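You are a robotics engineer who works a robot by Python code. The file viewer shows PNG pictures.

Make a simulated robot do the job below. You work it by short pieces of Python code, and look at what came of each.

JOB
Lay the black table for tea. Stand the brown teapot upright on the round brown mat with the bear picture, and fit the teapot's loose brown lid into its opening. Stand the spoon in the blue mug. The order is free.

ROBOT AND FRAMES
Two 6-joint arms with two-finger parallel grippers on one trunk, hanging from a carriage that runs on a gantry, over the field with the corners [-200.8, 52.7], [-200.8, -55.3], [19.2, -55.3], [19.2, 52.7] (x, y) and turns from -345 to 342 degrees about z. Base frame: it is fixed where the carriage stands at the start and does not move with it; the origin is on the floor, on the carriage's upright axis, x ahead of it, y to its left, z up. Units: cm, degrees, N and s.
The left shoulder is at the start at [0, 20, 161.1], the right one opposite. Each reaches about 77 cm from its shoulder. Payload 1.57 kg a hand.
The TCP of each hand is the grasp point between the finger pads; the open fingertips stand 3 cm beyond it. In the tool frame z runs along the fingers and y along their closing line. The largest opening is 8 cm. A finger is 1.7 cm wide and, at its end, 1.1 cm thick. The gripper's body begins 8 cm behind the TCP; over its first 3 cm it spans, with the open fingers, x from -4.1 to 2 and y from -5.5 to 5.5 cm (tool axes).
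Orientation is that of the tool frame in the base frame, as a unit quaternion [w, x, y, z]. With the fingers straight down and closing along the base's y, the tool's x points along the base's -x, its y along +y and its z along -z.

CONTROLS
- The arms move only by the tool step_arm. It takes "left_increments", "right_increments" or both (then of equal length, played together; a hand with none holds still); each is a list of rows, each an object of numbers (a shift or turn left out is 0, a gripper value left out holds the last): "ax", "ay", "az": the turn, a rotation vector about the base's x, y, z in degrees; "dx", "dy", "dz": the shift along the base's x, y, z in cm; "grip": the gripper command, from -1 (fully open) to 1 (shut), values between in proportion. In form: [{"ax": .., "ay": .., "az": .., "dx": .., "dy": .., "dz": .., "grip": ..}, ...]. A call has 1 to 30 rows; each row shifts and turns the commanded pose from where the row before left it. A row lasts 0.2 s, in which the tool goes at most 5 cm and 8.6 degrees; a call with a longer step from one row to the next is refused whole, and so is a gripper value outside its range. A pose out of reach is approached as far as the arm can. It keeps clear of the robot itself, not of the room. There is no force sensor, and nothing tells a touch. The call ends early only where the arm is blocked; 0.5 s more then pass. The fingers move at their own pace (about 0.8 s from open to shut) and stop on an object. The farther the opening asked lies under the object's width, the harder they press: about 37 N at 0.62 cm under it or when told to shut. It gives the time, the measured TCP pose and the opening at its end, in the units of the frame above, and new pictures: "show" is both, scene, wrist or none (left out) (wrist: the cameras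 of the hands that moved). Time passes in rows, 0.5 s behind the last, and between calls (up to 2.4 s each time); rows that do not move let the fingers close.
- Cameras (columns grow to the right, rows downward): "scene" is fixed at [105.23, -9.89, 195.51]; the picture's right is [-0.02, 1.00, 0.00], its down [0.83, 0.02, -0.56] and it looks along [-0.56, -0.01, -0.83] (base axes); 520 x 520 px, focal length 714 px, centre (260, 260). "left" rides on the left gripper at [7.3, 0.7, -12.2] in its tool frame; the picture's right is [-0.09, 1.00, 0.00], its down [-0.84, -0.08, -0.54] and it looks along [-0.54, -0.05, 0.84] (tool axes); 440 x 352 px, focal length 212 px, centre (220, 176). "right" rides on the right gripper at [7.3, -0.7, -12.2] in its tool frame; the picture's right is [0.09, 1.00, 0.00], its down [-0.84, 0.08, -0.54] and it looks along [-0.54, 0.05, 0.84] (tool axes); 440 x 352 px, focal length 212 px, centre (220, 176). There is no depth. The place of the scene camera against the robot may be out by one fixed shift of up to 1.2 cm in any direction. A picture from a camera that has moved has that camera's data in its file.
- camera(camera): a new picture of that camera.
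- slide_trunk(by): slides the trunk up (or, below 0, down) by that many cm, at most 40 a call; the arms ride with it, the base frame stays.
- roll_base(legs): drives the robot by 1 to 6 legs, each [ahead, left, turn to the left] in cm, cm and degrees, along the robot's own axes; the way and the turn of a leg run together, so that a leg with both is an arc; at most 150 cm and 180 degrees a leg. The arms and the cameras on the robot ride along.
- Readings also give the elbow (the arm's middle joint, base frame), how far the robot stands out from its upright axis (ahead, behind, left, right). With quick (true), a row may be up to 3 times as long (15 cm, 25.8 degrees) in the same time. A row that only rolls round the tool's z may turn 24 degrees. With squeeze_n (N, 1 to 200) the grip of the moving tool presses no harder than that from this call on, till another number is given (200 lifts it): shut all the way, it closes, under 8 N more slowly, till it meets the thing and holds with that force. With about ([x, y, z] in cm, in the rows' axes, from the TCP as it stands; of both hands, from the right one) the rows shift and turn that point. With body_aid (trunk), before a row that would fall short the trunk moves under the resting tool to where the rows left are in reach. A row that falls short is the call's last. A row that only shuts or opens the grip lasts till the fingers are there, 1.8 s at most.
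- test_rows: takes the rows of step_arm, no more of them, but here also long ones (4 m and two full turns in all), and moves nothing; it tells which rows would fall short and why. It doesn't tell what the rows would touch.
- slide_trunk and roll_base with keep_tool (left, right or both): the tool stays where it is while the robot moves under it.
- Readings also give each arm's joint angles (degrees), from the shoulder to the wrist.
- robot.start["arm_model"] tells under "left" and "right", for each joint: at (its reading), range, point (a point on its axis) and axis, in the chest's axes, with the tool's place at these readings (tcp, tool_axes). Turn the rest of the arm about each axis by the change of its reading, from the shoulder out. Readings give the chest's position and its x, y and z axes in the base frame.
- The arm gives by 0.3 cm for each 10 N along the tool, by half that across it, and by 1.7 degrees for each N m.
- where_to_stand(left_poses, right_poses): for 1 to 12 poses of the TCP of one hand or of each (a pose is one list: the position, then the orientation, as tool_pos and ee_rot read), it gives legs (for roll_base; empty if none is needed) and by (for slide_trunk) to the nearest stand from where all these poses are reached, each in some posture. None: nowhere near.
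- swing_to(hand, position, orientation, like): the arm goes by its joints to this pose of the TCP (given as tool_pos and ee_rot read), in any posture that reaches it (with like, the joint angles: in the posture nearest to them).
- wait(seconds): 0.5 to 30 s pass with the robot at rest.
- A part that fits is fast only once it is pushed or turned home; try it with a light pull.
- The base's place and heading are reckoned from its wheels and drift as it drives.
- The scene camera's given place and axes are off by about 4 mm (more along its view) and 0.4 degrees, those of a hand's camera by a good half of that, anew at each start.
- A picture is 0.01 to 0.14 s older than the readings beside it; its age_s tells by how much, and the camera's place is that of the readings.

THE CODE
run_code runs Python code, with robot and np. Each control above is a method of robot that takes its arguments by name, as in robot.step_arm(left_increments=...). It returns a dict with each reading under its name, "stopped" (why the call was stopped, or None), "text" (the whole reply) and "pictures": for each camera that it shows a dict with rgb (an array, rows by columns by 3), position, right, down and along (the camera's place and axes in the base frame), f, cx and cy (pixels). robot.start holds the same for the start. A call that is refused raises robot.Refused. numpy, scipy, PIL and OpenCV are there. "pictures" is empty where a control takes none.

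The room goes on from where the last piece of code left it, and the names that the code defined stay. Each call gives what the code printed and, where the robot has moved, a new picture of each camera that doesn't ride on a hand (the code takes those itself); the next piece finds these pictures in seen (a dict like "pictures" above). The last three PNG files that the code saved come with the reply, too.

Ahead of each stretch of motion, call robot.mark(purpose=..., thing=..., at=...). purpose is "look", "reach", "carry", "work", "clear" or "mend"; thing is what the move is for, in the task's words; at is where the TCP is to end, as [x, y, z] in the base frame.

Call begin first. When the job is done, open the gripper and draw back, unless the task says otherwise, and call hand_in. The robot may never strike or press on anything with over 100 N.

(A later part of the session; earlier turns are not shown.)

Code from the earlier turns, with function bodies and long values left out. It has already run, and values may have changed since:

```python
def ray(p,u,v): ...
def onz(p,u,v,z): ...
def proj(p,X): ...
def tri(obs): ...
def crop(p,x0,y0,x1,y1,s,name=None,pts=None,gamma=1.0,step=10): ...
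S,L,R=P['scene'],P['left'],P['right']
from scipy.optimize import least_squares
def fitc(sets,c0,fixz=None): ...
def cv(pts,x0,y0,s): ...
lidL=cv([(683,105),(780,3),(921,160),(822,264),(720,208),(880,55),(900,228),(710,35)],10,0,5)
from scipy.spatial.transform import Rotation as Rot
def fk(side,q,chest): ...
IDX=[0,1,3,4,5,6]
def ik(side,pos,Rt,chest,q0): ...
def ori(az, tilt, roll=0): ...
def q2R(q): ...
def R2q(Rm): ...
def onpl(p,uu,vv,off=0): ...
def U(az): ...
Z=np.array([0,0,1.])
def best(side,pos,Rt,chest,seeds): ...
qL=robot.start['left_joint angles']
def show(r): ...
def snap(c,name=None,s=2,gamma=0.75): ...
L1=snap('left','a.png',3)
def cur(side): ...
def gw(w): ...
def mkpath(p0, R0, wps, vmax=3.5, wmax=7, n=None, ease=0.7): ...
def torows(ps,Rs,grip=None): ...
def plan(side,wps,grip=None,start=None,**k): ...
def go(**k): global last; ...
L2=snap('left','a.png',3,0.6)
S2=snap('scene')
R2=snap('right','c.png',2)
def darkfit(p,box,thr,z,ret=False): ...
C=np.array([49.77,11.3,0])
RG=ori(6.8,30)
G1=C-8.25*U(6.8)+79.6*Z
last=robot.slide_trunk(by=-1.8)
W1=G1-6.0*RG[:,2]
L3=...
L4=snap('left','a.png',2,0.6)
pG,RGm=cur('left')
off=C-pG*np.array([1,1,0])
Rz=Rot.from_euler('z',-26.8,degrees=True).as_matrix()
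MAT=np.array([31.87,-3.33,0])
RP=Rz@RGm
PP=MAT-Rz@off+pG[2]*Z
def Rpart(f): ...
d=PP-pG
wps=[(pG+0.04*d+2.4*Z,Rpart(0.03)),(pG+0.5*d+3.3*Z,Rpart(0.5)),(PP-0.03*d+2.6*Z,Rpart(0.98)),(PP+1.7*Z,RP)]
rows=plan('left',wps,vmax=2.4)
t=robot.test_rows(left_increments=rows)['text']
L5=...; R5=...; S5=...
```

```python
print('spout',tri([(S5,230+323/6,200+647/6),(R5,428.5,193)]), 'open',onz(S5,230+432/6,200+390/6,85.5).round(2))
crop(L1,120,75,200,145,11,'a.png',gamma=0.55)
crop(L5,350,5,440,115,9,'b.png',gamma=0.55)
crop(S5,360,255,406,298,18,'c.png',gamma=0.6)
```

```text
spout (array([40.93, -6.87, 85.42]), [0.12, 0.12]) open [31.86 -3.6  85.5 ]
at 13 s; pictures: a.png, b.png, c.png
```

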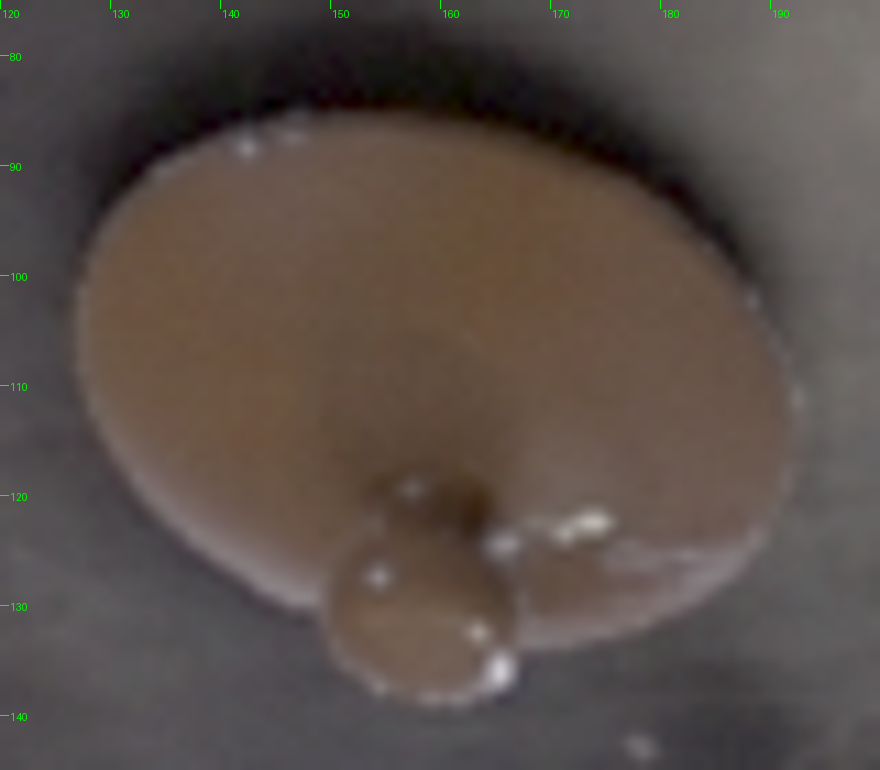

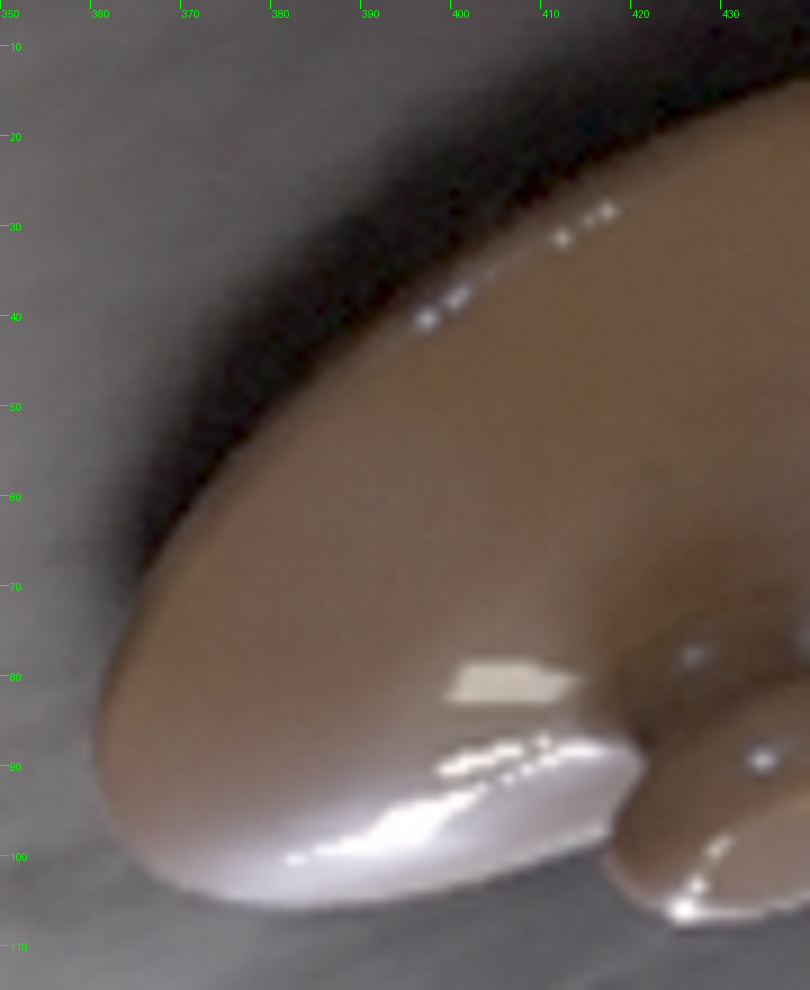

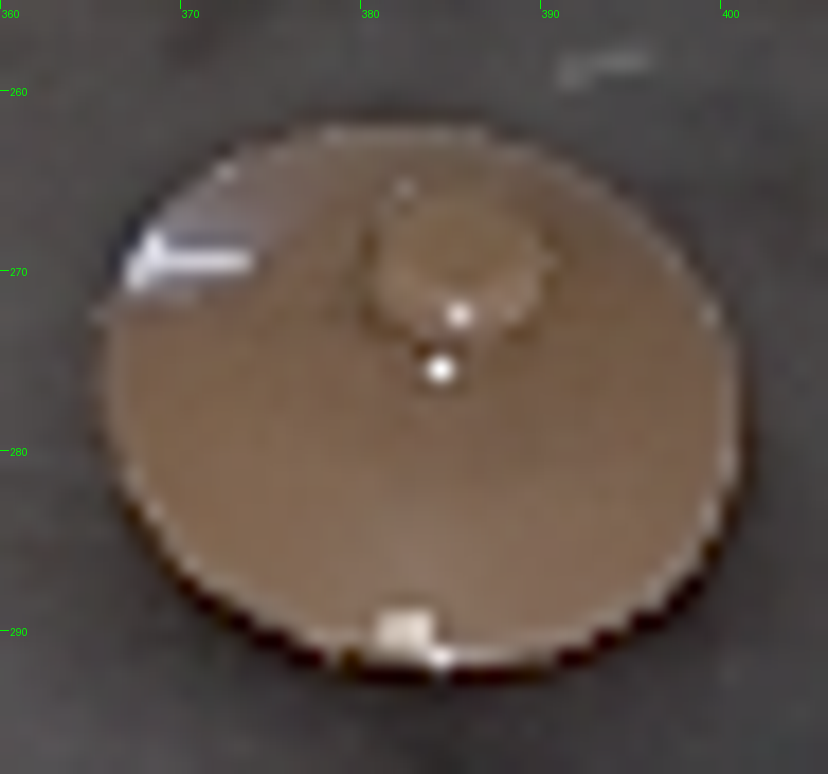

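```python
import cv2
from scipy import ndimage as ndi
def blob(p,u,v,rad=4,sign=1,ch=None):
    g=p['rgb'].astype(float); g=g.mean(2) if ch is None else g@np.array(ch,float)
    g=g*sign
    for _ in range(3):
        x0,y0=int(round(u-0.5)),int(round(v-0.5))
        ys,xs=np.mgrid[y0-rad:y0+rad+1,x0-rad:x0+rad+1]
        ok=(xs>=0)&(ys>=0)&(xs<g.shape[1])&(ys<g.shape[0])&((xs-x0)**2+(ys-y0)**2<=rad*rad+1)
        a=g[ys[ok],xs[ok]]; lo=np.percentile(a,25); w=np.clip(a-(lo+0.45*(a.max()-lo)),0,None)
        u,v=(w@xs[ok])/w.sum()+.5,(w@ys[ok])/w.sum()+.5
    return u,v
IM={'S':(S,'s'),'L':(L,'l'),'L1':(L1,'l'),'L2':(L2,'l'),'L4':(L4,'l'),'L5':(L5,'l'),'R':(R,'r'),'R2':(R2,'r'),'R5':(R5,'r'),'S2':(S2,'s')}
Yc=[1,1,-2]; Bc=[0,0,1]
OBS={
'nose':[('S',312.2,300.4,2,-1,None),('L',101.6,68.8,2,-1,None),('L2',21.7,30.7,7,-1,None),('R',343.2,46.6,3,-1,None),('R2',432.5,51.5,4,-1,None)],
'ear1':[('S',293,289.6,4,1,Bc),('L',72.2,57.8,6,1,Bc),('L1',33.3,137.7,7,1,Bc),('R',326.8,25.8,6,1,Bc),('R2',410,15,10,1,Bc)],
'ear2':[('S',302.8,318.8,4,1,Bc),('L',104.6,89.4,5,1,Bc),('L1',80.7,163.3,5,1,Bc),('L2',34.7,77.7,9,1,Bc),('R',323.4,73.4,5,1,Bc),('R2',390.5,95,8,1,Bc)],
'ray1':[('S',269,284.6,4,1,Yc),('L',39.8,54.6,4,1,Yc),('L5',168,156,4,1,Yc),('R',299,13.4,6,1,Yc)],
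'ray2':[('S',274.2,289.2,4,1,Yc),('L',51.2,60.4,4,1,Yc),('L1',7,140.3,4,1,Yc),('L5',181.5,157,4,1,Yc),('R',303.6,23,6,1,Yc),('R2',369.5,9.5,9,1,Yc),('R5',382.5,8.5,10,1,Yc)],
'ray3':[('S',276.4,297.4,4,1,Yc),('L',62.2,70.2,4,1,Yc),('L1',23,149,5,1,Yc),('R',303,38,5,1,Yc),('R2',365,36.3,8,1,Yc),('R5',377,37,9,1,Yc)],
'ray4':[('S',273.4,304.2,4,1,Yc),('L',65,78,3,1,Yc),('R',296.2,48.8,5,1,Yc),('R2',351,55,7,1,Yc),('R5',361.5,56.5,8,1,Yc)],
'tA':[('L4',315,69.5,14,1,None),('L2',235.3,84.5,8,1,None),('L1',202.3,155,6,1,None),('L',202,82.2,5,1,None),('R',424,88.3,7,1,None),('S2',402.8,324.8,5,1,None)],
'tB':[('S',250.5,309,3,1,None),('L',47.2,85,3,1,None),('R',268,53.4,3,1,None),('R2',302,63,4,1,None),('R5',308.5,65,4,1,None)],
'spout':[('S',423.8,398,0,1,None),('L',215.2,169.6,0,1,None),('R',403.8,200.2,0,1,None)],
'spout2':[('S2',340+533/9,305+963/9,0,1,None),('L2',140+510/8,115+915/8,0,1,None)],
}
O2={k:[(n,)+(blob(IM[n][0],u,v,rad,sg,ch) if rad else (u,v)) for n,u,v,rad,sg,ch in o] for k,o in OBS.items()}
def corr(p,c,extra=None):
    A=np.array([p['right'],p['down'],p['along']],float).T
    uu,_,vv=np.linalg.svd(A); A=uu@vv
    A2=A@Rot.from_rotvec(np.radians(c[3:6])).as_matrix()
    pos=np.array(p['position'])+A@c[:3]+(0 if extra is None else extra)
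    return dict(p,position=pos,right=A2[:,0],down=A2[:,1],along=A2[:,2])
keys=list(O2); names=list(IM)
X0=np.array([tri([(IM[n][0],u,v) for n,u,v in O2[k]])[0] for k in keys])
def unpack(x): return dict(s=x[:6],l=x[6:12],r=x[12:18]),x[18:18+3*len(names)].reshape(-1,3),x[18+3*len(names):].reshape(-1,3)
def res(x,full=False):
    cc,ex,X=unpack(x); cams={n:corr(IM[n][0],cc[IM[n][1]],ex[i] if IM[n][1]!='s' else None) for i,n in enumerate(names)}
    out=[]
    for k,Xk in zip(keys,X):
        for n,u,v in O2[k]:
            e=proj(cams[n],Xk)-[u,v]; out+=list(e/0.4)
            if full and np.abs(e).max()>0.7: print(k,n,e.round(2))
    mz=[X[i][2] for i,k in enumerate(keys) if k[:3] in('nos','ear','ray')]
    out+=list((np.array(mz)-np.mean(mz))/0.01)+[(X[keys.index('tA')][2]-X[keys.index('tB')][2])/0.01]
    out+=list(cc['s']/[.7,.7,.9,.3,.3,.3])+list(cc['l']/[.15,.15,.25,.2,.2,.2])+list(cc['r']/[.15,.15,.25,.2,.2,.2])+list(ex.ravel()/0.08)
    return np.array(out)
sol=least_squares(res,np.r_[np.zeros(18+3*len(names)),X0.ravel()],loss='soft_l1')
res(sol.x,True); CC,ex,X=unpack(sol.x)
for k in CC: print(k,CC[k].round(2))
print(ex.round(2).tolist())
for k,Xk in zip(keys,X): print(k,Xk.round(2))
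cS=lambda p:corr(p,CC['s']); cL=lambda p:corr(p,CC['l']); cR=lambda p:corr(p,CC['r'])
l1=cv([(75,330),(140,190),(370,107),(620,172),(760,295),(798,410),(100,430)],120,75,11)
l5=cv([(93,745),(150,570),(300,385),(520,225),(790,85)],350,5,9)
ls=cv([(100,380),(200,185),(400,123),(600,180),(742,400),(680,575),(440,668),(200,580)],360,255,18)
print('rim',fitc([(cL(L1),l1),(cL(L5),l5),(cS(S5),ls),(cL(L),lidL)],[28,13,76,3.5]))
print('knob top',tri([(cL(L1),120+420/11,75+648/11),(cS(S5),360+460/18,255+243/18),(cL(L),170,39.6)]))
```

```text
ear1 L1 [-0.39  1.04]
ear2 L1 [-0.38  0.89]
ray2 L1 [ 0.28 -2.41]
ray3 L1 [ 3.57 -1.66]
tA L2 [ 0.15 -0.79]
tA L [-4.61  8.09]
s [ 0.2  -0.09  0.05 -0.05  0.06  0.  ]
l [ 0.03 -0.06 -0.14  0.05 -0.04  0.22]
r [-0.08  0.1   0.06  0.01 -0.03  0.02]
[[0.0, -0.0, 0.0], [-0.03, -0.06, 0.02], [0.11, -0.02, 0.01], [-0.04, 0.02, -0.03], [-0.0, 0.06, 0.03], [-0.02, 0.01, -0.05], [-0.01, -0.02, -0.0], [-0.0, -0.01, -0.02], [0.04, 0.01, 0.03], [-0.0, 0.0, -0.0]]
nose [33.12 -0.77 74.77]
ear1 [30.65 -4.46 74.77]
ear2 [37.25 -2.65 74.77]
ray1 [29.54 -9.29 74.77]
ray2 [30.65 -8.24 74.78]
ray3 [32.55 -7.77 74.77]
ray4 [34.09 -8.41 74.77]
tA [38.1  16.64 74.52]
tB [ 35.2  -12.79  74.52]
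spout [56.85 16.88 83.46]
spout2 [59.52 12.52 83.69]
rim (array([27.68, 13.53, 75.41,  3.58]), np.float64(0.097))
knob top (array([27.64, 13.52, 78.39]), [0.02, 0.02, 0.0])
at 13 s; pictures: none, as the robot has not moved
```

```python
LID=np.array([27.68,13.52,0])
def circ(c,r_,z,n=48):
    a=np.linspace(0,2*np.pi,n,endpoint=False); return np.c_[c[0]+r_*np.cos(a),c[1]+r_*np.sin(a),np.full(n,z)]
cL1=corr(L1,CC['l'],ex[2]); cL5=corr(L5,CC['l'],ex[5])
def rz(p,u,v,c):
    # point of the ray nearest to the vertical axis: radius and height
    o,d=ray(p,u,v); t=((c-o)[:2]@d[:2])/(d[:2]@d[:2]); X=o+t*d
    return round(float(np.linalg.norm((X-c)[:2])),2),round(float(X[2]),2)
for a,b in [(640,765),(612,820),(607,850),(640,900),(595,700),(400,905),(550,858)]: print('L5',rz(cL5,350+a/9,5+b/9,LID))
for a,b in [(322,615),(518,630),(335,565),(365,495),(493,510),(440,705),(420,475)]: print('L1',rz(cL1,120+a/11,75+b/11,LID))
pts=np.r_[circ(LID,3.58,75.4),circ(LID,0.9,78.0,24),circ(LID,0.75,78.45,24),circ(LID,0.7,76.95,24)]
crop(L1,120,75,200,145,11,'a.png',gamma=0.55,pts=proj(cL1,pts))
crop(L5,350,5,440,115,9,'b.png',gamma=0.55,pts=proj(cL5,pts))
```

```text
L5 (0.64, 77.35)
L5 (0.93, 77.67)
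L5 (1.04, 77.88)
L5 (1.04, 78.4)
L5 (0.64, 76.63)
L5 (2.21, 77.54)
L5 (1.33, 77.72)
L1 (0.92, 78.3)
L1 (0.89, 78.07)
L1 (0.87, 77.66)
L1 (0.69, 76.7)
L1 (0.54, 76.58)
L1 (0.24, 79.1)
L1 (0.2, 76.28)
at 13 s; pictures: a.png, b.png
```

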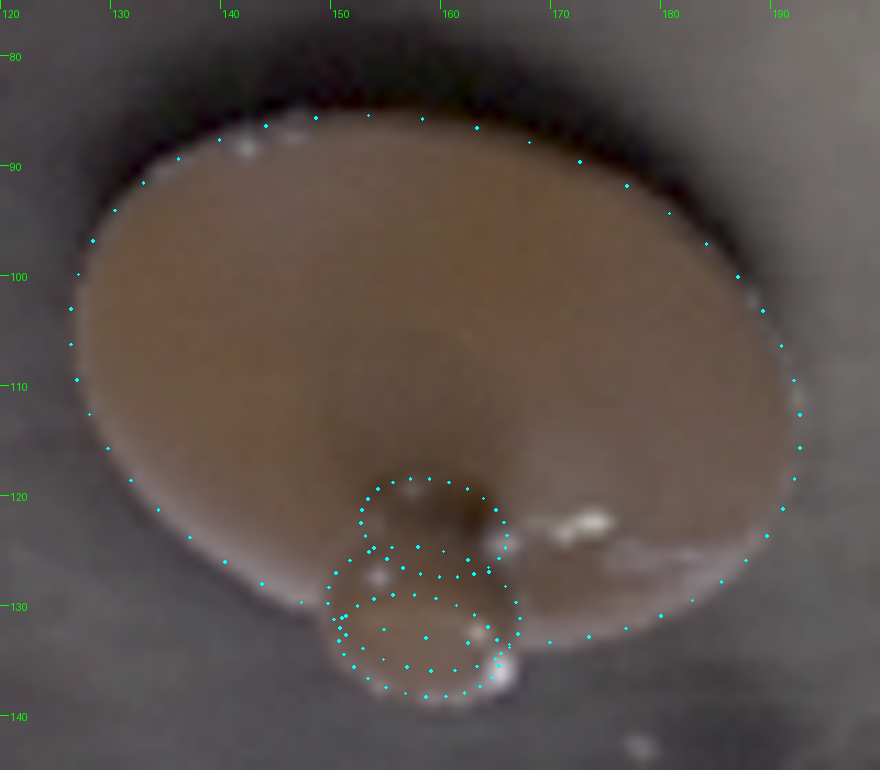

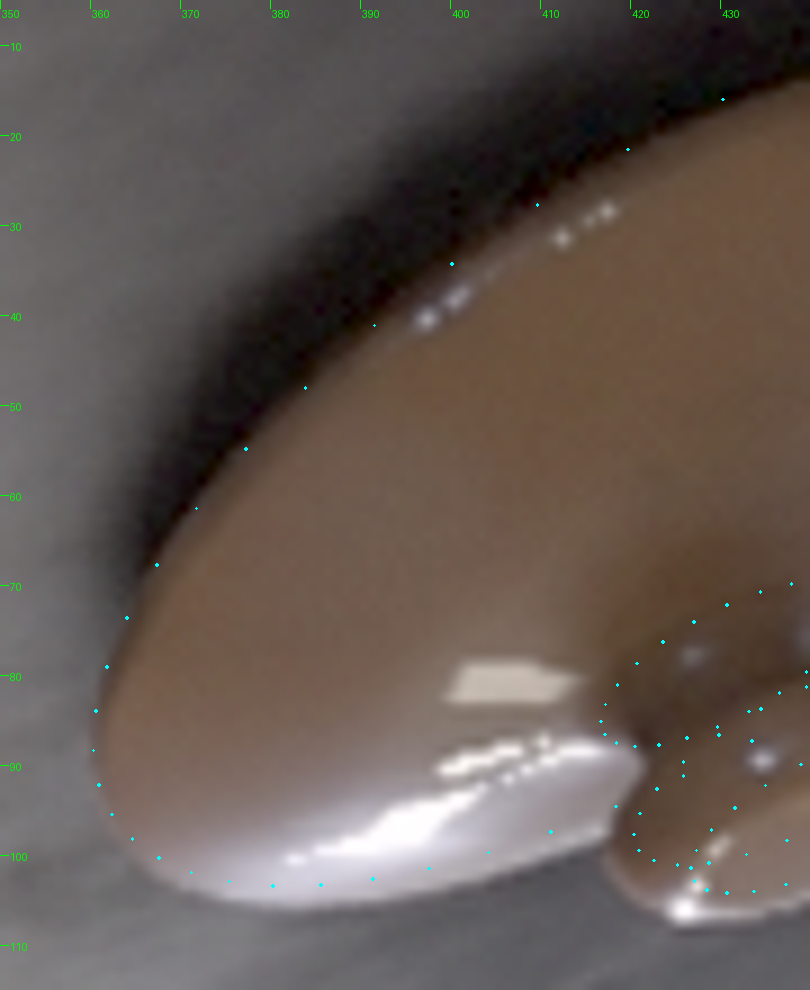

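```python
rows=plan('left',[(PP+0.2*Z,RP)],n=4)
go(left_increments=rows)
L6=snap('left'); S6=snap('scene'); R6=snap('right')
crop(S6,230,200,370,360,6,'c.png',gamma=0.7)
crop(R6,340,60,440,220,5,'b.png',gamma=0.7)
crop(L6,150,60,300,270,4,'a.png',gamma=0.6)
```

```text
stopped None
time_s 14.4
left_tool_pos [24.04, -0.57, 79.8]
left_ee_rot [0.256, 0.171, 0.95, -0.047]
left_grip_width 1.67
left_joint angles [-50.9, -4.2, 0.0, 70.8, -22.3, -42.1, 43.8]
right_tool_pos [41.08, -20.31, 84.37]
right_ee_rot [0.0, 0.0, 1.0, 0.001]
right_grip_width 8.0
right_joint angles [0.5, 44.8, 0.0, 10.3, 0.0, -55.1, -0.5]
chest position [-0.02, 0.06, 142.16]
robot x, y, heading [-0.05, -0.35, -0.0]
at 14 s; pictures: scene, c.png, b.png, a.png
```

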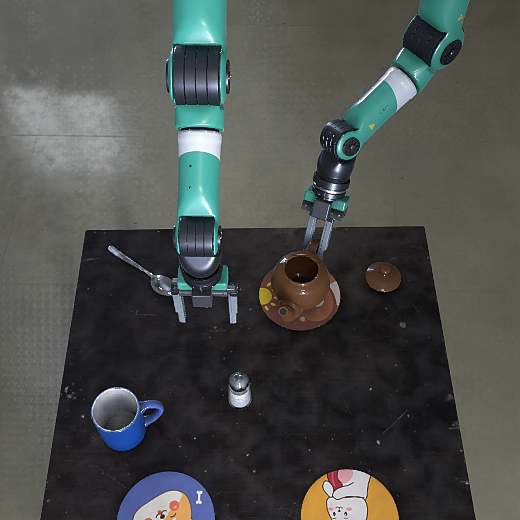

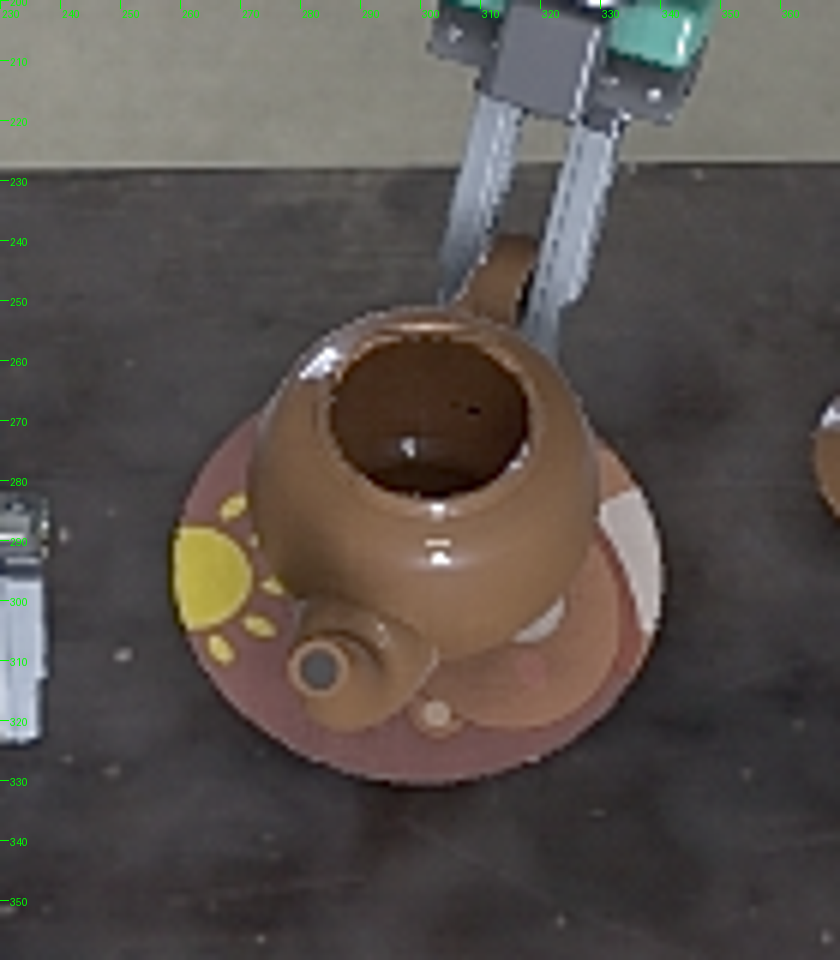

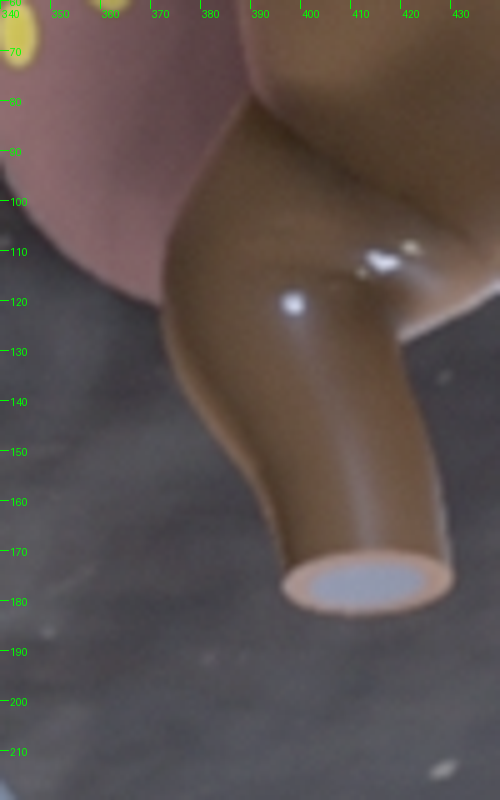

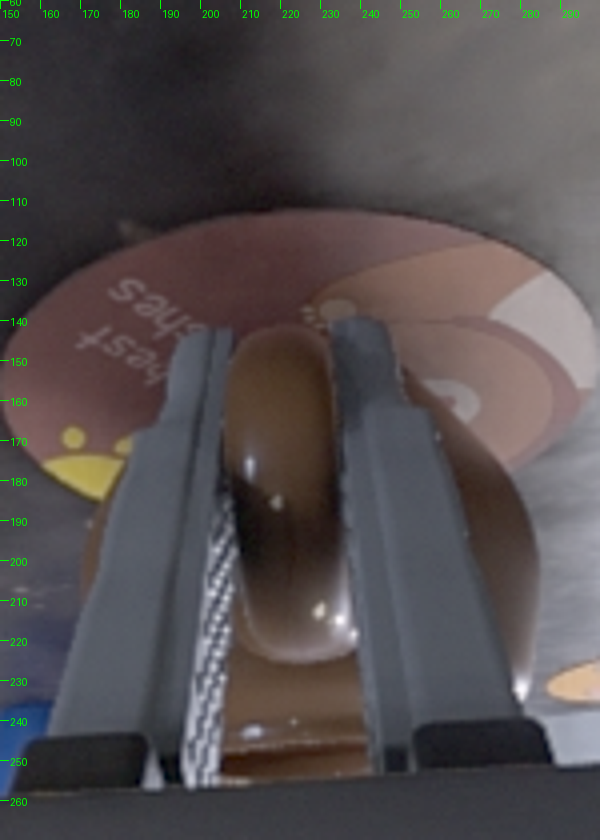

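```python
sp=tri([(cS(S6),230+319/6,200+668/6),(cR(R6),340+368/5,60+581/5)]); print('spout',sp)
K=LID+78.05*Z; RL=ori(-20,38); GL=K-2.3*RL[:,2]
p0,R0=cur('left')
out=p0-7.8*R0[:,2]-0.5*U(-20)
Rout=ori(-20,35)
rows1=[dict(grip=gw(4.2))]+plan('left',[(out,Rout)],vmax=2.6,ease=0.5)
preL=GL-4.2*RL[:,2]
rows2=plan('left',[(preL+np.array([-1.2,-5.5,2.0]),ori(-20,37.5)),(preL,RL)],start=(out,Rout),vmax=3.3,ease=0.6)
t=robot.test_rows(left_increments=rows1+rows2+plan('left',[(GL,RL)],start=(preL,RL)))['text']; print(t,out,preL)
if 'every row' in t and abs(sp[0][2]-83.8)<0.35:
    robot.mark(purpose='clear',thing='brown teapot',at=out.round(1).tolist())
    go(left_increments=rows1)
    L7=snap('left','a.png',2,0.6)
    robot.mark(purpose='reach',thing='teapot lid',at=GL.round(1).tolist())
    go(left_increments=plan('left',[(preL+np.array([-1.2,-5.5,2.0]),ori(-20,37.5)),(preL,RL)],vmax=3.3,ease=0.6))
    L8=snap('left'); S8=snap('scene')
    crop(L8,140,60,300,220,6,'b.png',gamma=0.55,pts=proj(cL(L8),pts))
```

```text
spout (array([40.78, -6.66, 83.76]), [0.04, 0.04])
every row is in reach [19.89972429  0.98116507 86.54263451] [23.91953846 14.88869607 83.1720699 ]
stopped None
time_s 16.5
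left_tool_pos [20.11, 0.97, 86.4]
left_ee_rot [0.297, 0.166, 0.939, -0.053]
left_grip_width 4.18
left_joint angles [-61.1, -17.7, 0.0, 97.4, -27.4, -55.0, 51.9]
right_tool_pos [41.1, -20.32, 84.37]
right_ee_rot [0.0, 0.0, 1.0, 0.001]
right_grip_width 8.0
right_joint angles [0.5, 44.8, 0.0, 10.3, 0.0, -55.1, -0.5]
chest position [-0.01, 0.05, 142.16]
robot x, y, heading [-0.05, -0.35, -0.0]
stopped None
time_s 19.0
left_tool_pos [23.86, 14.82, 83.16]
left_ee_rot [0.321, 0.165, 0.931, -0.053]
left_grip_width 4.18
left_joint angles [-2.9, -24.7, 0.0, 91.8, 19.4, -31.9, -30.4]
right_tool_pos [41.1, -20.32, 84.37]
right_ee_rot [0.0, 0.0, 1.0, 0.001]
right_grip_width 8.0
right_joint angles [0.5, 44.8, 0.0, 10.3, 0.0, -55.1, -0.5]
chest position [-0.01, 0.05, 142.16]
robot x, y, heading [-0.05, -0.35, -0.0]
at 19 s; pictures: scene, a.png, b.png
```

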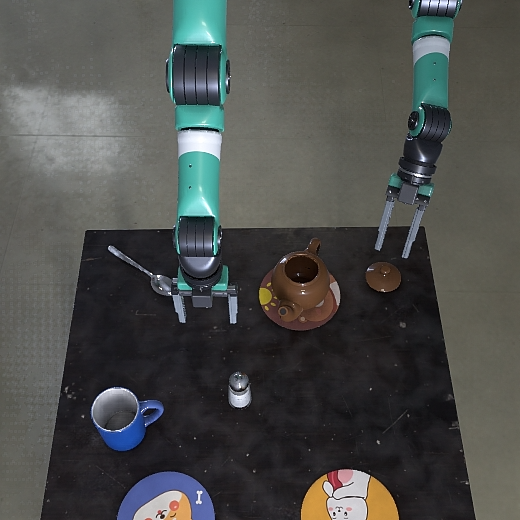

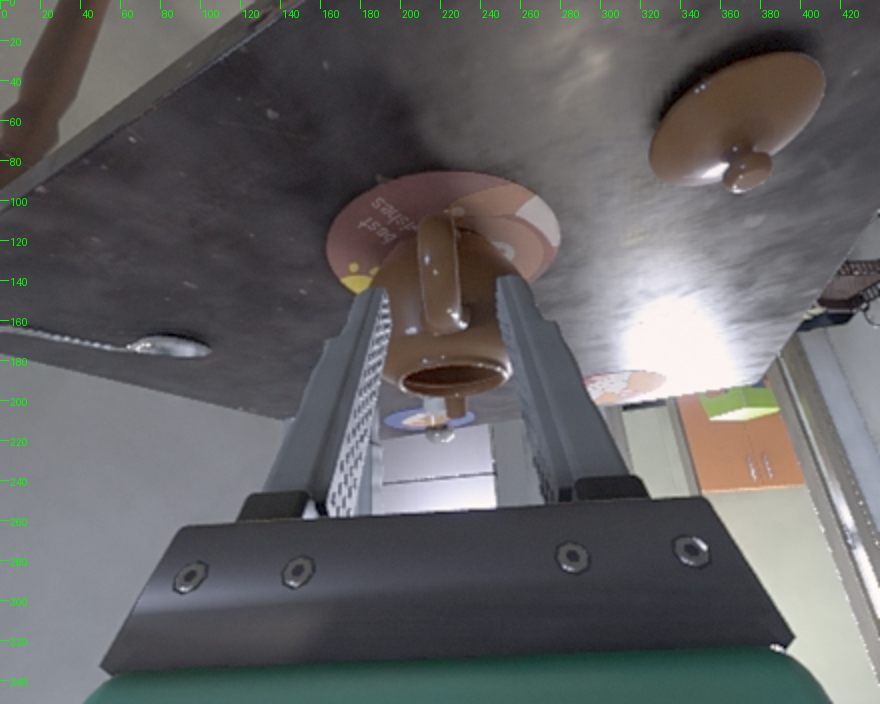

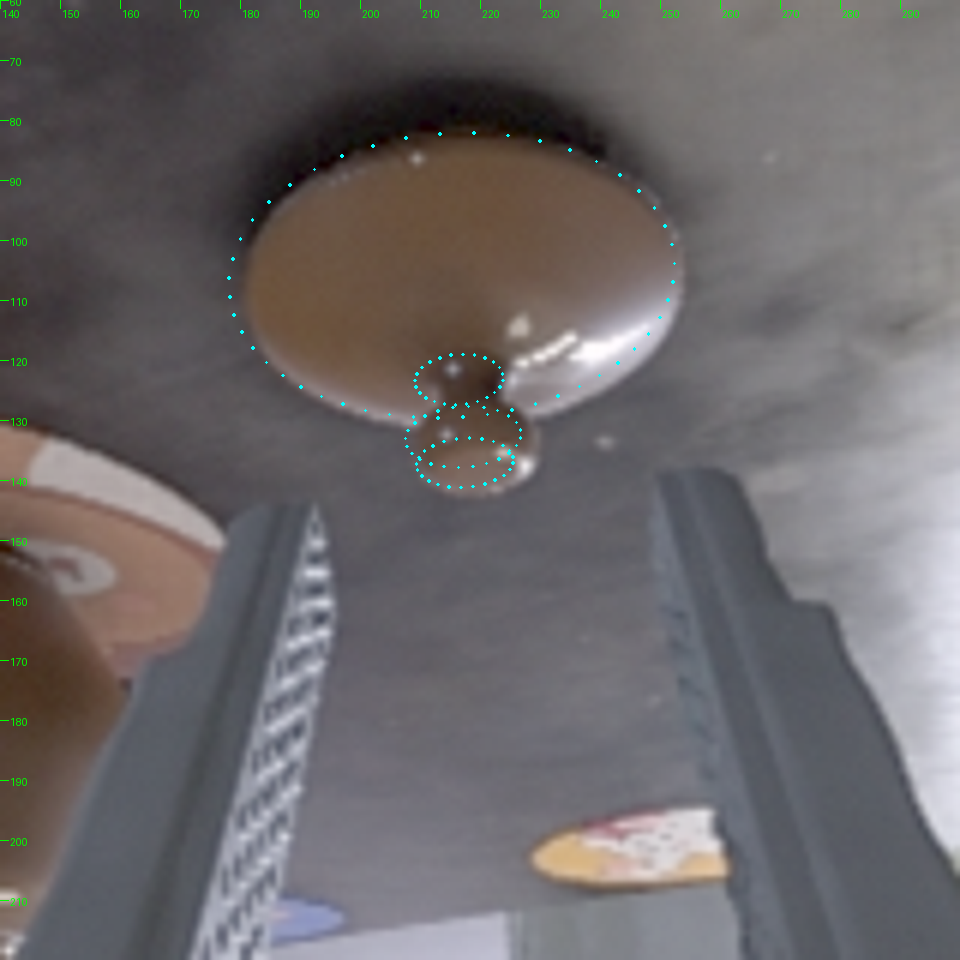

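```python
p0,R0=cur('left'); w=last['left_grip_width']
for sy in(-1,1): print([proj(cL(L8),p0+R0@np.array([sx*.85,sy*w/2,3])).round(1) for sx in (1,-1)])
print('seen',(140+316/6,60+504/6),(140+657/6,60+472/6))
l8=cv([(245,285),(300,195),(460,135),(610,170),(684,265),(660,335),(290,370)],140,60,6)
c8=fitc([(cL(L8),l8)],[28,13,75.4,3.5],fixz=75.41); print(c8)
k8=onz(cL(L8),140+478/6,60+445/6,78.1); print(k8)
Kn=np.array([(c8[0][0]+k8[0])/2,(c8[0][1]+k8[1])/2,78.05])
print('knob in tool',R0.T@(Kn-p0))
```

```text
[array([188.3, 142. ]), array([191.9, 161.1])]
[array([242.1, 137.1]), array([242.9, 156.8])]
seen (192.66666666666666, 144.0) (249.5, 138.66666666666669)
(array([27.81, 13.69, 75.41,  3.54]), np.float64(0.034))
[27.82880762 13.69864812 78.1       ]
knob in tool [-0.09112607  0.25632128  6.55607507]
at 19 s; pictures: none, as the robot has not moved
```

```python
rr=robot.camera(camera='left'); print([k for k in rr]); print(rr['text'])
print(L8['position'],rr['pictures']['left']['position'], p0+R0@np.array([7.3,.7,-12.2]))
for nm,pp,ps,qq in [('L',L,robot.start['left_tool_pos'],robot.start['left_ee_rot']),('L2',L2,[35.89,14.33,86.23],[0.241,-0.059,0.969,0.015]),('L3',L3,[38.4,9.95,84.84],[0.259,-0.058,0.964,0.014]),('L4',L4,[41.73,10.22,79.63],[0.259,-0.054,0.964,0.014]),('L6',L6,[24.04,-0.57,79.8],[0.256,0.171,0.95,-0.047]),('L8',L8,p0,last['left_ee_rot'])]:
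    Rm=q2R(qq); print(nm,(Rm.T@(pp['position']-ps)).round(2),(Rm.T@pp['along']).round(3),(Rm.T@pp['right']).round(3))
```

```text
['stopped', 'text', 'taken', 'pictures']
taken
[11.81 20.17 88.41] [11.81 20.17 88.41] [11.62136646 19.9693865  88.29026976]
L [  6.98   0.63 -12.1 ] [-0.54  -0.051  0.84 ] [-0.091  0.996  0.002]
L2 [  7.17   0.65 -12.12] [-0.54  -0.052  0.84 ] [-0.095  0.996  0.001]
L3 [  6.95   0.67 -12.05] [-0.539 -0.048  0.841] [-0.092  0.996 -0.002]
L4 [  7.23   0.7  -12.07] [-0.54  -0.048  0.84 ] [-0.091  0.996 -0.001]
L6 [  7.22   0.74 -12.13] [-0.542 -0.05   0.839] [-0.092  0.996  0.   ]
L8 [  7.14   0.95 -12.23] [-0.539 -0.051  0.841] [-0.092  0.996  0.001]
at 19 s; pictures: none, as the robot has not moved
```

```python
tgt=p0+R0@np.array([0.08,-0.08,4.28])
rows=plan('left',[(tgt,R0)],vmax=1.6,grip=gw(3.0))+[dict(grip=1.0)]
go(left_increments=rows,squeeze_n=20)
L9=snap('left'); S9=snap('scene')
crop(L9,140,80,300,240,6,'b.png',gamma=0.55)
crop(S9,270,225,420,320,7,'a.png',gamma=0.65)
```

```text
stopped None
time_s 21.2
left_tool_pos [26.17, 13.84, 79.85]
left_ee_rot [0.322, 0.164, 0.931, -0.054]
left_grip_width 1.87
left_joint angles [-6.0, -16.8, 0.0, 76.9, 20.4, -24.3, -29.9]
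right_tool_pos [41.1, -20.32, 84.38]
right_ee_rot [0.0, 0.0, 1.0, 0.001]
right_grip_width 8.0
right_joint angles [0.5, 44.8, 0.0, 10.3, 0.0, -55.1, -0.5]
chest position [-0.01, 0.05, 142.16]
robot x, y, heading [-0.05, -0.35, -0.0]
at 21 s; pictures: scene, b.png, a.png
```

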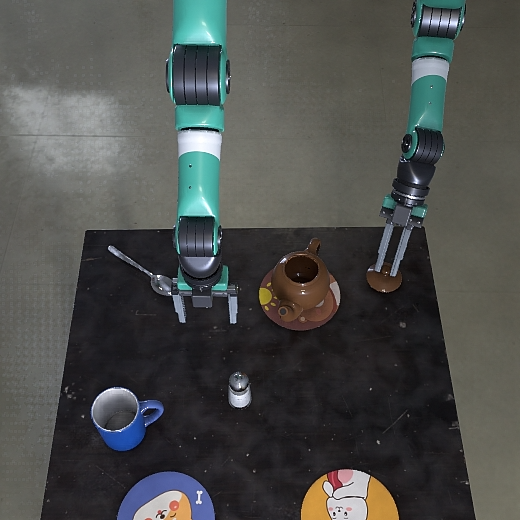

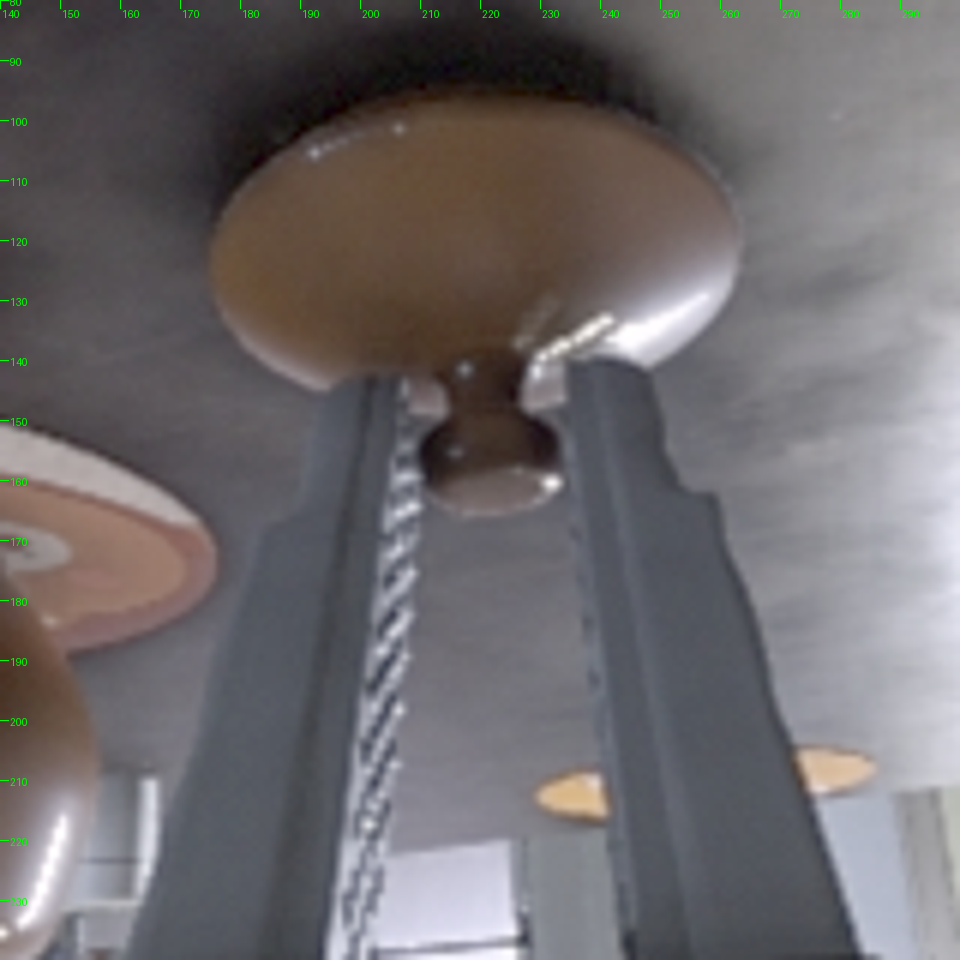

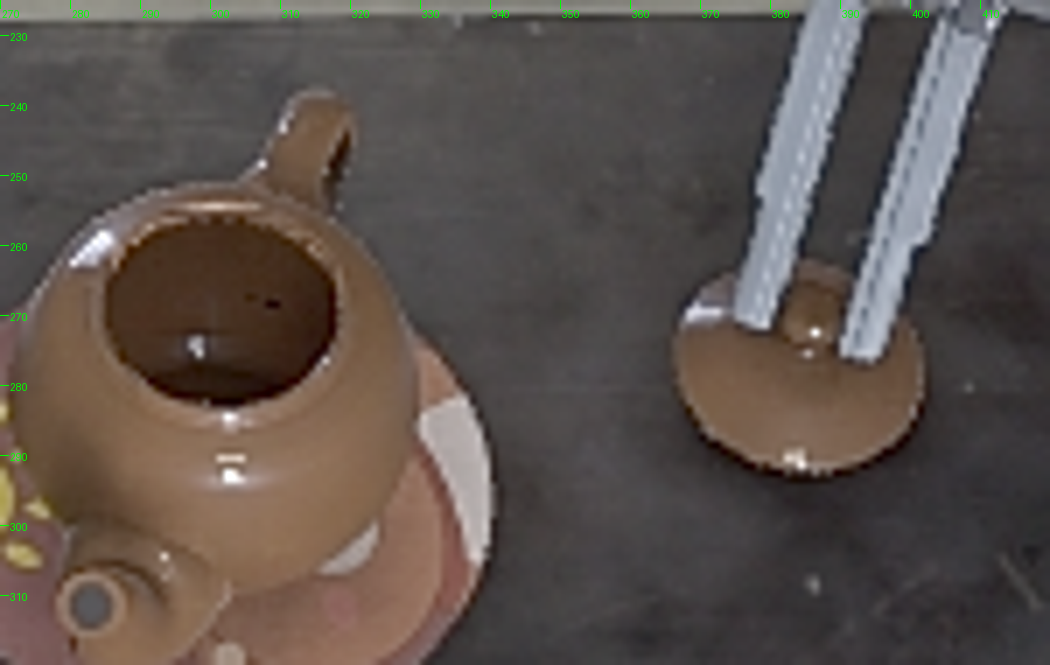

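```python
crop(L7,190,170,270,215,12,'a.png',gamma=0.6)
crop(S9,278,248,325,292,20,'b.png',gamma=0.7)
crop(L3,190,185,270,230,12,'c.png',gamma=0.6)
l9=cv([(210,255),(260,178),(480,92),(660,125),(743,235),(712,312),(245,335)],140,80,6)
c9=fitc([(cL(L9),l9)],[28,13,75.4,3.5],fixz=75.41); print(c9)
print(onz(cL(L9),140+490/6,80+450/6,78.1),onz(cL(L9),140+493/6,80+490/6,78.6))
s9=cv([(673,355),(800,258),(927,385),(800,473),(705,428),(895,445),(700,295)],270,225,7)
print(fitc([(cS(S9),s9)],[28,13,75.4,3.5],fixz=75.41),fitc([(cS(S9),s9),(cL(L9),l9)],[28,13,75.4,3.5]))
```

```text
(array([27.98, 13.47, 75.41,  3.62]), np.float64(0.038))
[27.79492368 13.49362455 78.1       ] [27.92718704 13.43951362 78.6       ]
(array([27.73, 13.74, 75.41,  3.62]), np.float64(0.029)) (array([27.81, 13.62, 75.54,  3.59]), np.float64(0.074))
at 21 s; pictures: a.png, b.png, c.png
```

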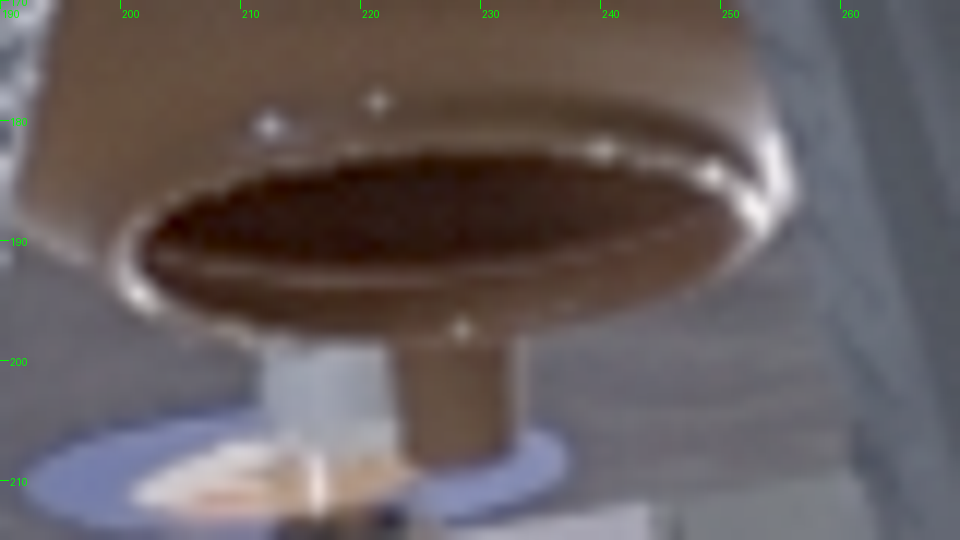

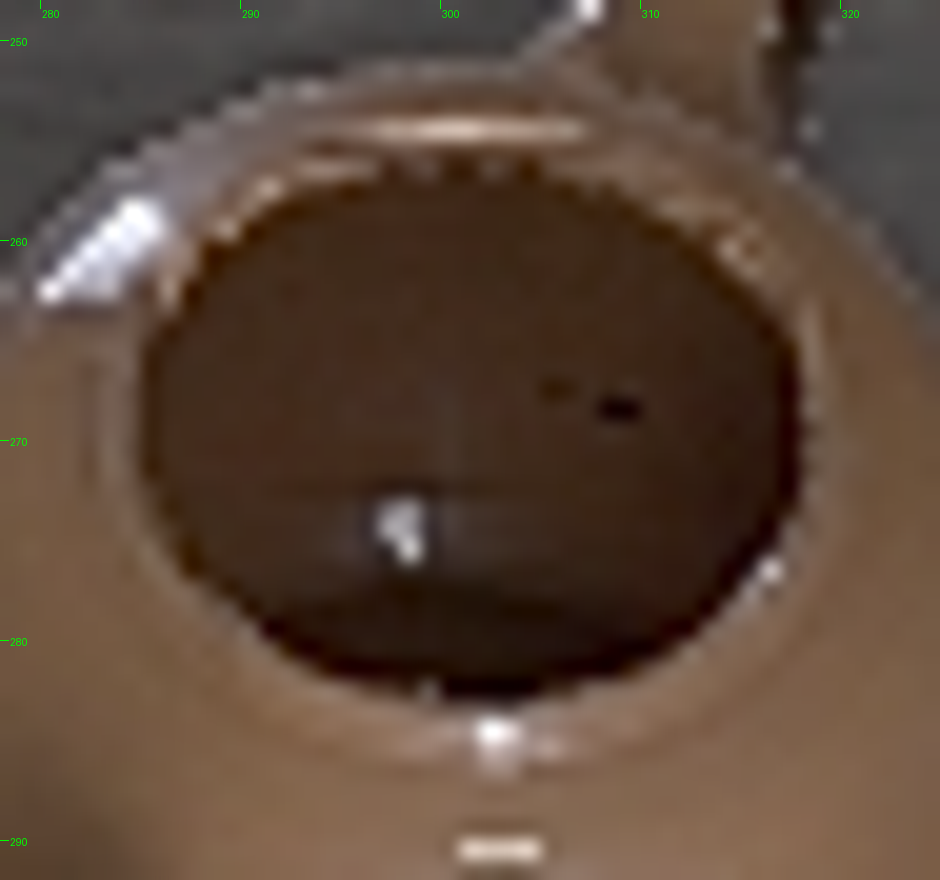

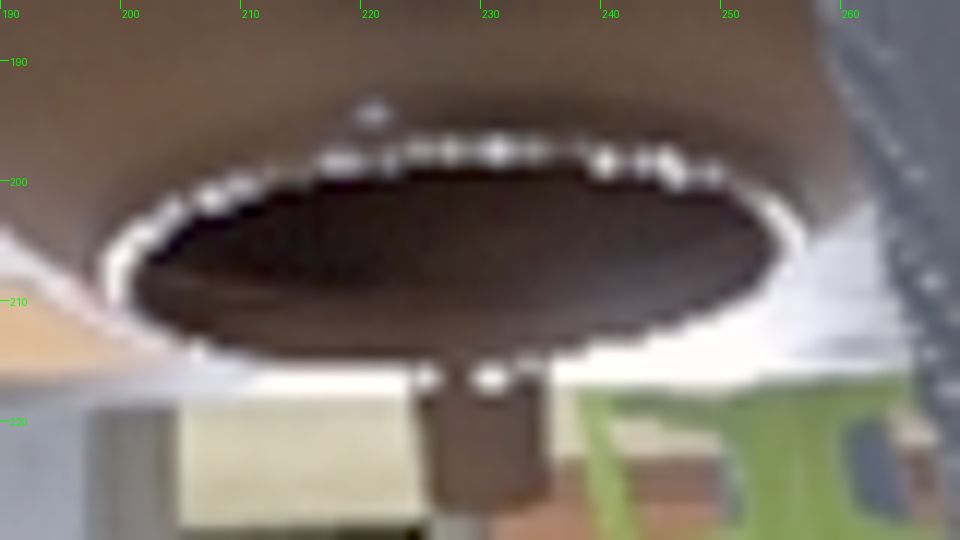

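```python
so=cv([(138,410),(200,260),(300,180),(450,157),(620,190),(750,285),(805,420),(760,570),(640,670),(490,703),(320,670),(190,570)],278,248,20)
lo=cv([(135,260),(220,200),(350,165),(500,150),(650,168),(750,215),(700,278),(500,328),(330,335),(200,312)],190,170,12)
fo=fitc([(cS(S9),so),(cL(L7),lo)],[32,-3,84,3]); print(fo)
for z in (83.7,83.9,84.1): print(z,fitc([(cS(S9),so)],[32,-3,84,3],fixz=z),fitc([(cL(L7),lo)],[32,-3,84,3],fixz=z))
OP=np.array([fo[0][0],fo[0][1],0]); ZR=fo[0][2]
pK,RK=cur('left')
lidoff=np.array([27.82,13.58,0])-pK*[1,1,0]
Rz=Rot.from_euler('z',-10,degrees=True).as_matrix()
RF=Rz@RK; PF=OP-Rz@lidoff+(pK[2]+ZR-75.35)*Z; print(PF)
HV=PF+2.0*Z
d=(HV-pK)*[1,1,0]
Rp=lambda f: Rot.from_euler('z',-10*f,degrees=True).as_matrix()@RK
wps=[(pK+0.03*d+4*Z,Rp(.1)),(pK+0.25*d+9.2*Z,Rp(.35)),(pK*[1,1,0]+0.55*d+(HV[2]+0.3)*Z,Rp(.6)),(HV,RF)]
rowsL=plan('left',wps,vmax=2.8)
print(len(rowsL),robot.test_rows(left_increments=rowsL)['text'])
ps,Rs=mkpath(pK,RK,wps,vmax=2.8)
for p_,R_ in zip(ps,Rs):
    q,e,m=ik('left',p_,R_.as_matrix(),np.array(last['chest position']),qL); print(p_.round(1),q[IDX].round(0),round(e,2),'dist',np.linalg.norm((p_+lidoff-OP)[:2]).round(1))
```

```text
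(array([31.83, -3.25, 83.97,  3.09]), np.float64(0.064))
83.7 (array([31.64, -3.27, 83.7 ,  3.1 ]), np.float64(0.031)) (array([32.61, -3.52, 83.7 ,  3.19]), np.float64(0.08))
83.9 (array([31.77, -3.28, 83.9 ,  3.09]), np.float64(0.031)) (array([32.03, -3.29, 83.9 ,  3.11]), np.float64(0.078))
84.1 (array([31.9 , -3.29, 84.1 ,  3.09]), np.float64(0.031)) (array([31.46, -3.06, 84.1 ,  3.04]), np.float64(0.076))
[30.25021573 -2.70743049 88.47      ]
12 every row is in reach
[26.2 13.8 79.8] [ -7. -17.  77.  20. -24. -29.] 0.0 dist 17.3
[26.2 13.8 80.8] [ -7. -18.  80.  18. -26. -27.] 0.0 dist 17.3
[26.2 13.6 82.3] [ -7. -19.  86.  16. -30. -25.] 0.0 dist 17.1
[26.3 13.3 84.1] [ -8. -21.  92.  14. -34. -22.] 0.0 dist 16.7
[26.5 12.3 86.3] [-11. -22.  98.  10. -39. -17.] 0.0 dist 15.7
[27.  10.6 88.3] [-16. -22. 103.   6. -44. -10.] 0.0 dist 14.0
[27.4  8.7 89.6] [-21. -20. 106.   2. -47.  -3.] 0.0 dist 12.0
[28.1  6.2 90.6] [-27. -18. 106.  -2. -50.   3.] 0.0 dist 9.4
[28.7  3.7 90.8] [-32. -15. 104.  -5. -52.   7.] 0.0 dist 6.9
[29.2  1.6 90.7] [-36. -11. 101.  -7. -52.  10.] 0.0 dist 4.6
[29.7 -0.3 90.7] [-38.  -9.  99.  -8. -53.  12.] 0.0 dist 2.7
[30.  -1.8 90.6] [-40.  -6.  96.  -9. -53.  14.] 0.0 dist 1.2
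[30.3 -2.7 90.5] [-41.  -5.  95.  -9. -52.  14.] 0.0 dist 0.3
at 21 s; pictures: scene
```

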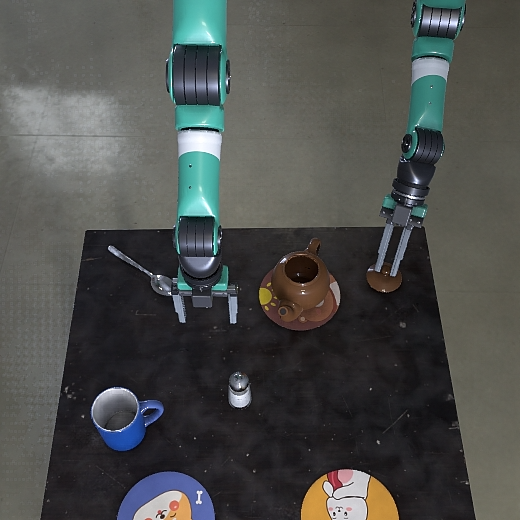

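```python
robot.mark(purpose='carry',thing='teapot lid',at=PF.round(1).tolist())
go(left_increments=rowsL)
L10=snap('left'); S10=snap('scene')
crop(L10,150,60,290,190,7,'b.png',gamma=0.55,pts=proj(cL(L10),circ(OP,3.09,ZR)))
crop(S10,265,230,340,305,12,'a.png',gamma=0.65,pts=proj(cS(S10),circ(OP,3.09,ZR)))
```

```text
stopped None
time_s 24.1
left_tool_pos [30.26, -2.66, 90.62]
left_ee_rot [0.315, 0.244, 0.914, -0.08]
left_grip_width 1.87
left_joint angles [-41.2, -5.4, 0.0, 95.4, -9.2, -53.1, 14.5]
right_tool_pos [41.1, -20.33, 84.37]
right_ee_rot [0.0, 0.0, 1.0, 0.001]
right_grip_width 8.0
right_joint angles [0.5, 44.8, 0.0, 10.3, 0.0, -55.1, -0.5]
chest position [-0.01, 0.05, 142.16]
robot x, y, heading [-0.05, -0.35, -0.0]
at 24 s; pictures: scene, b.png, a.png
```

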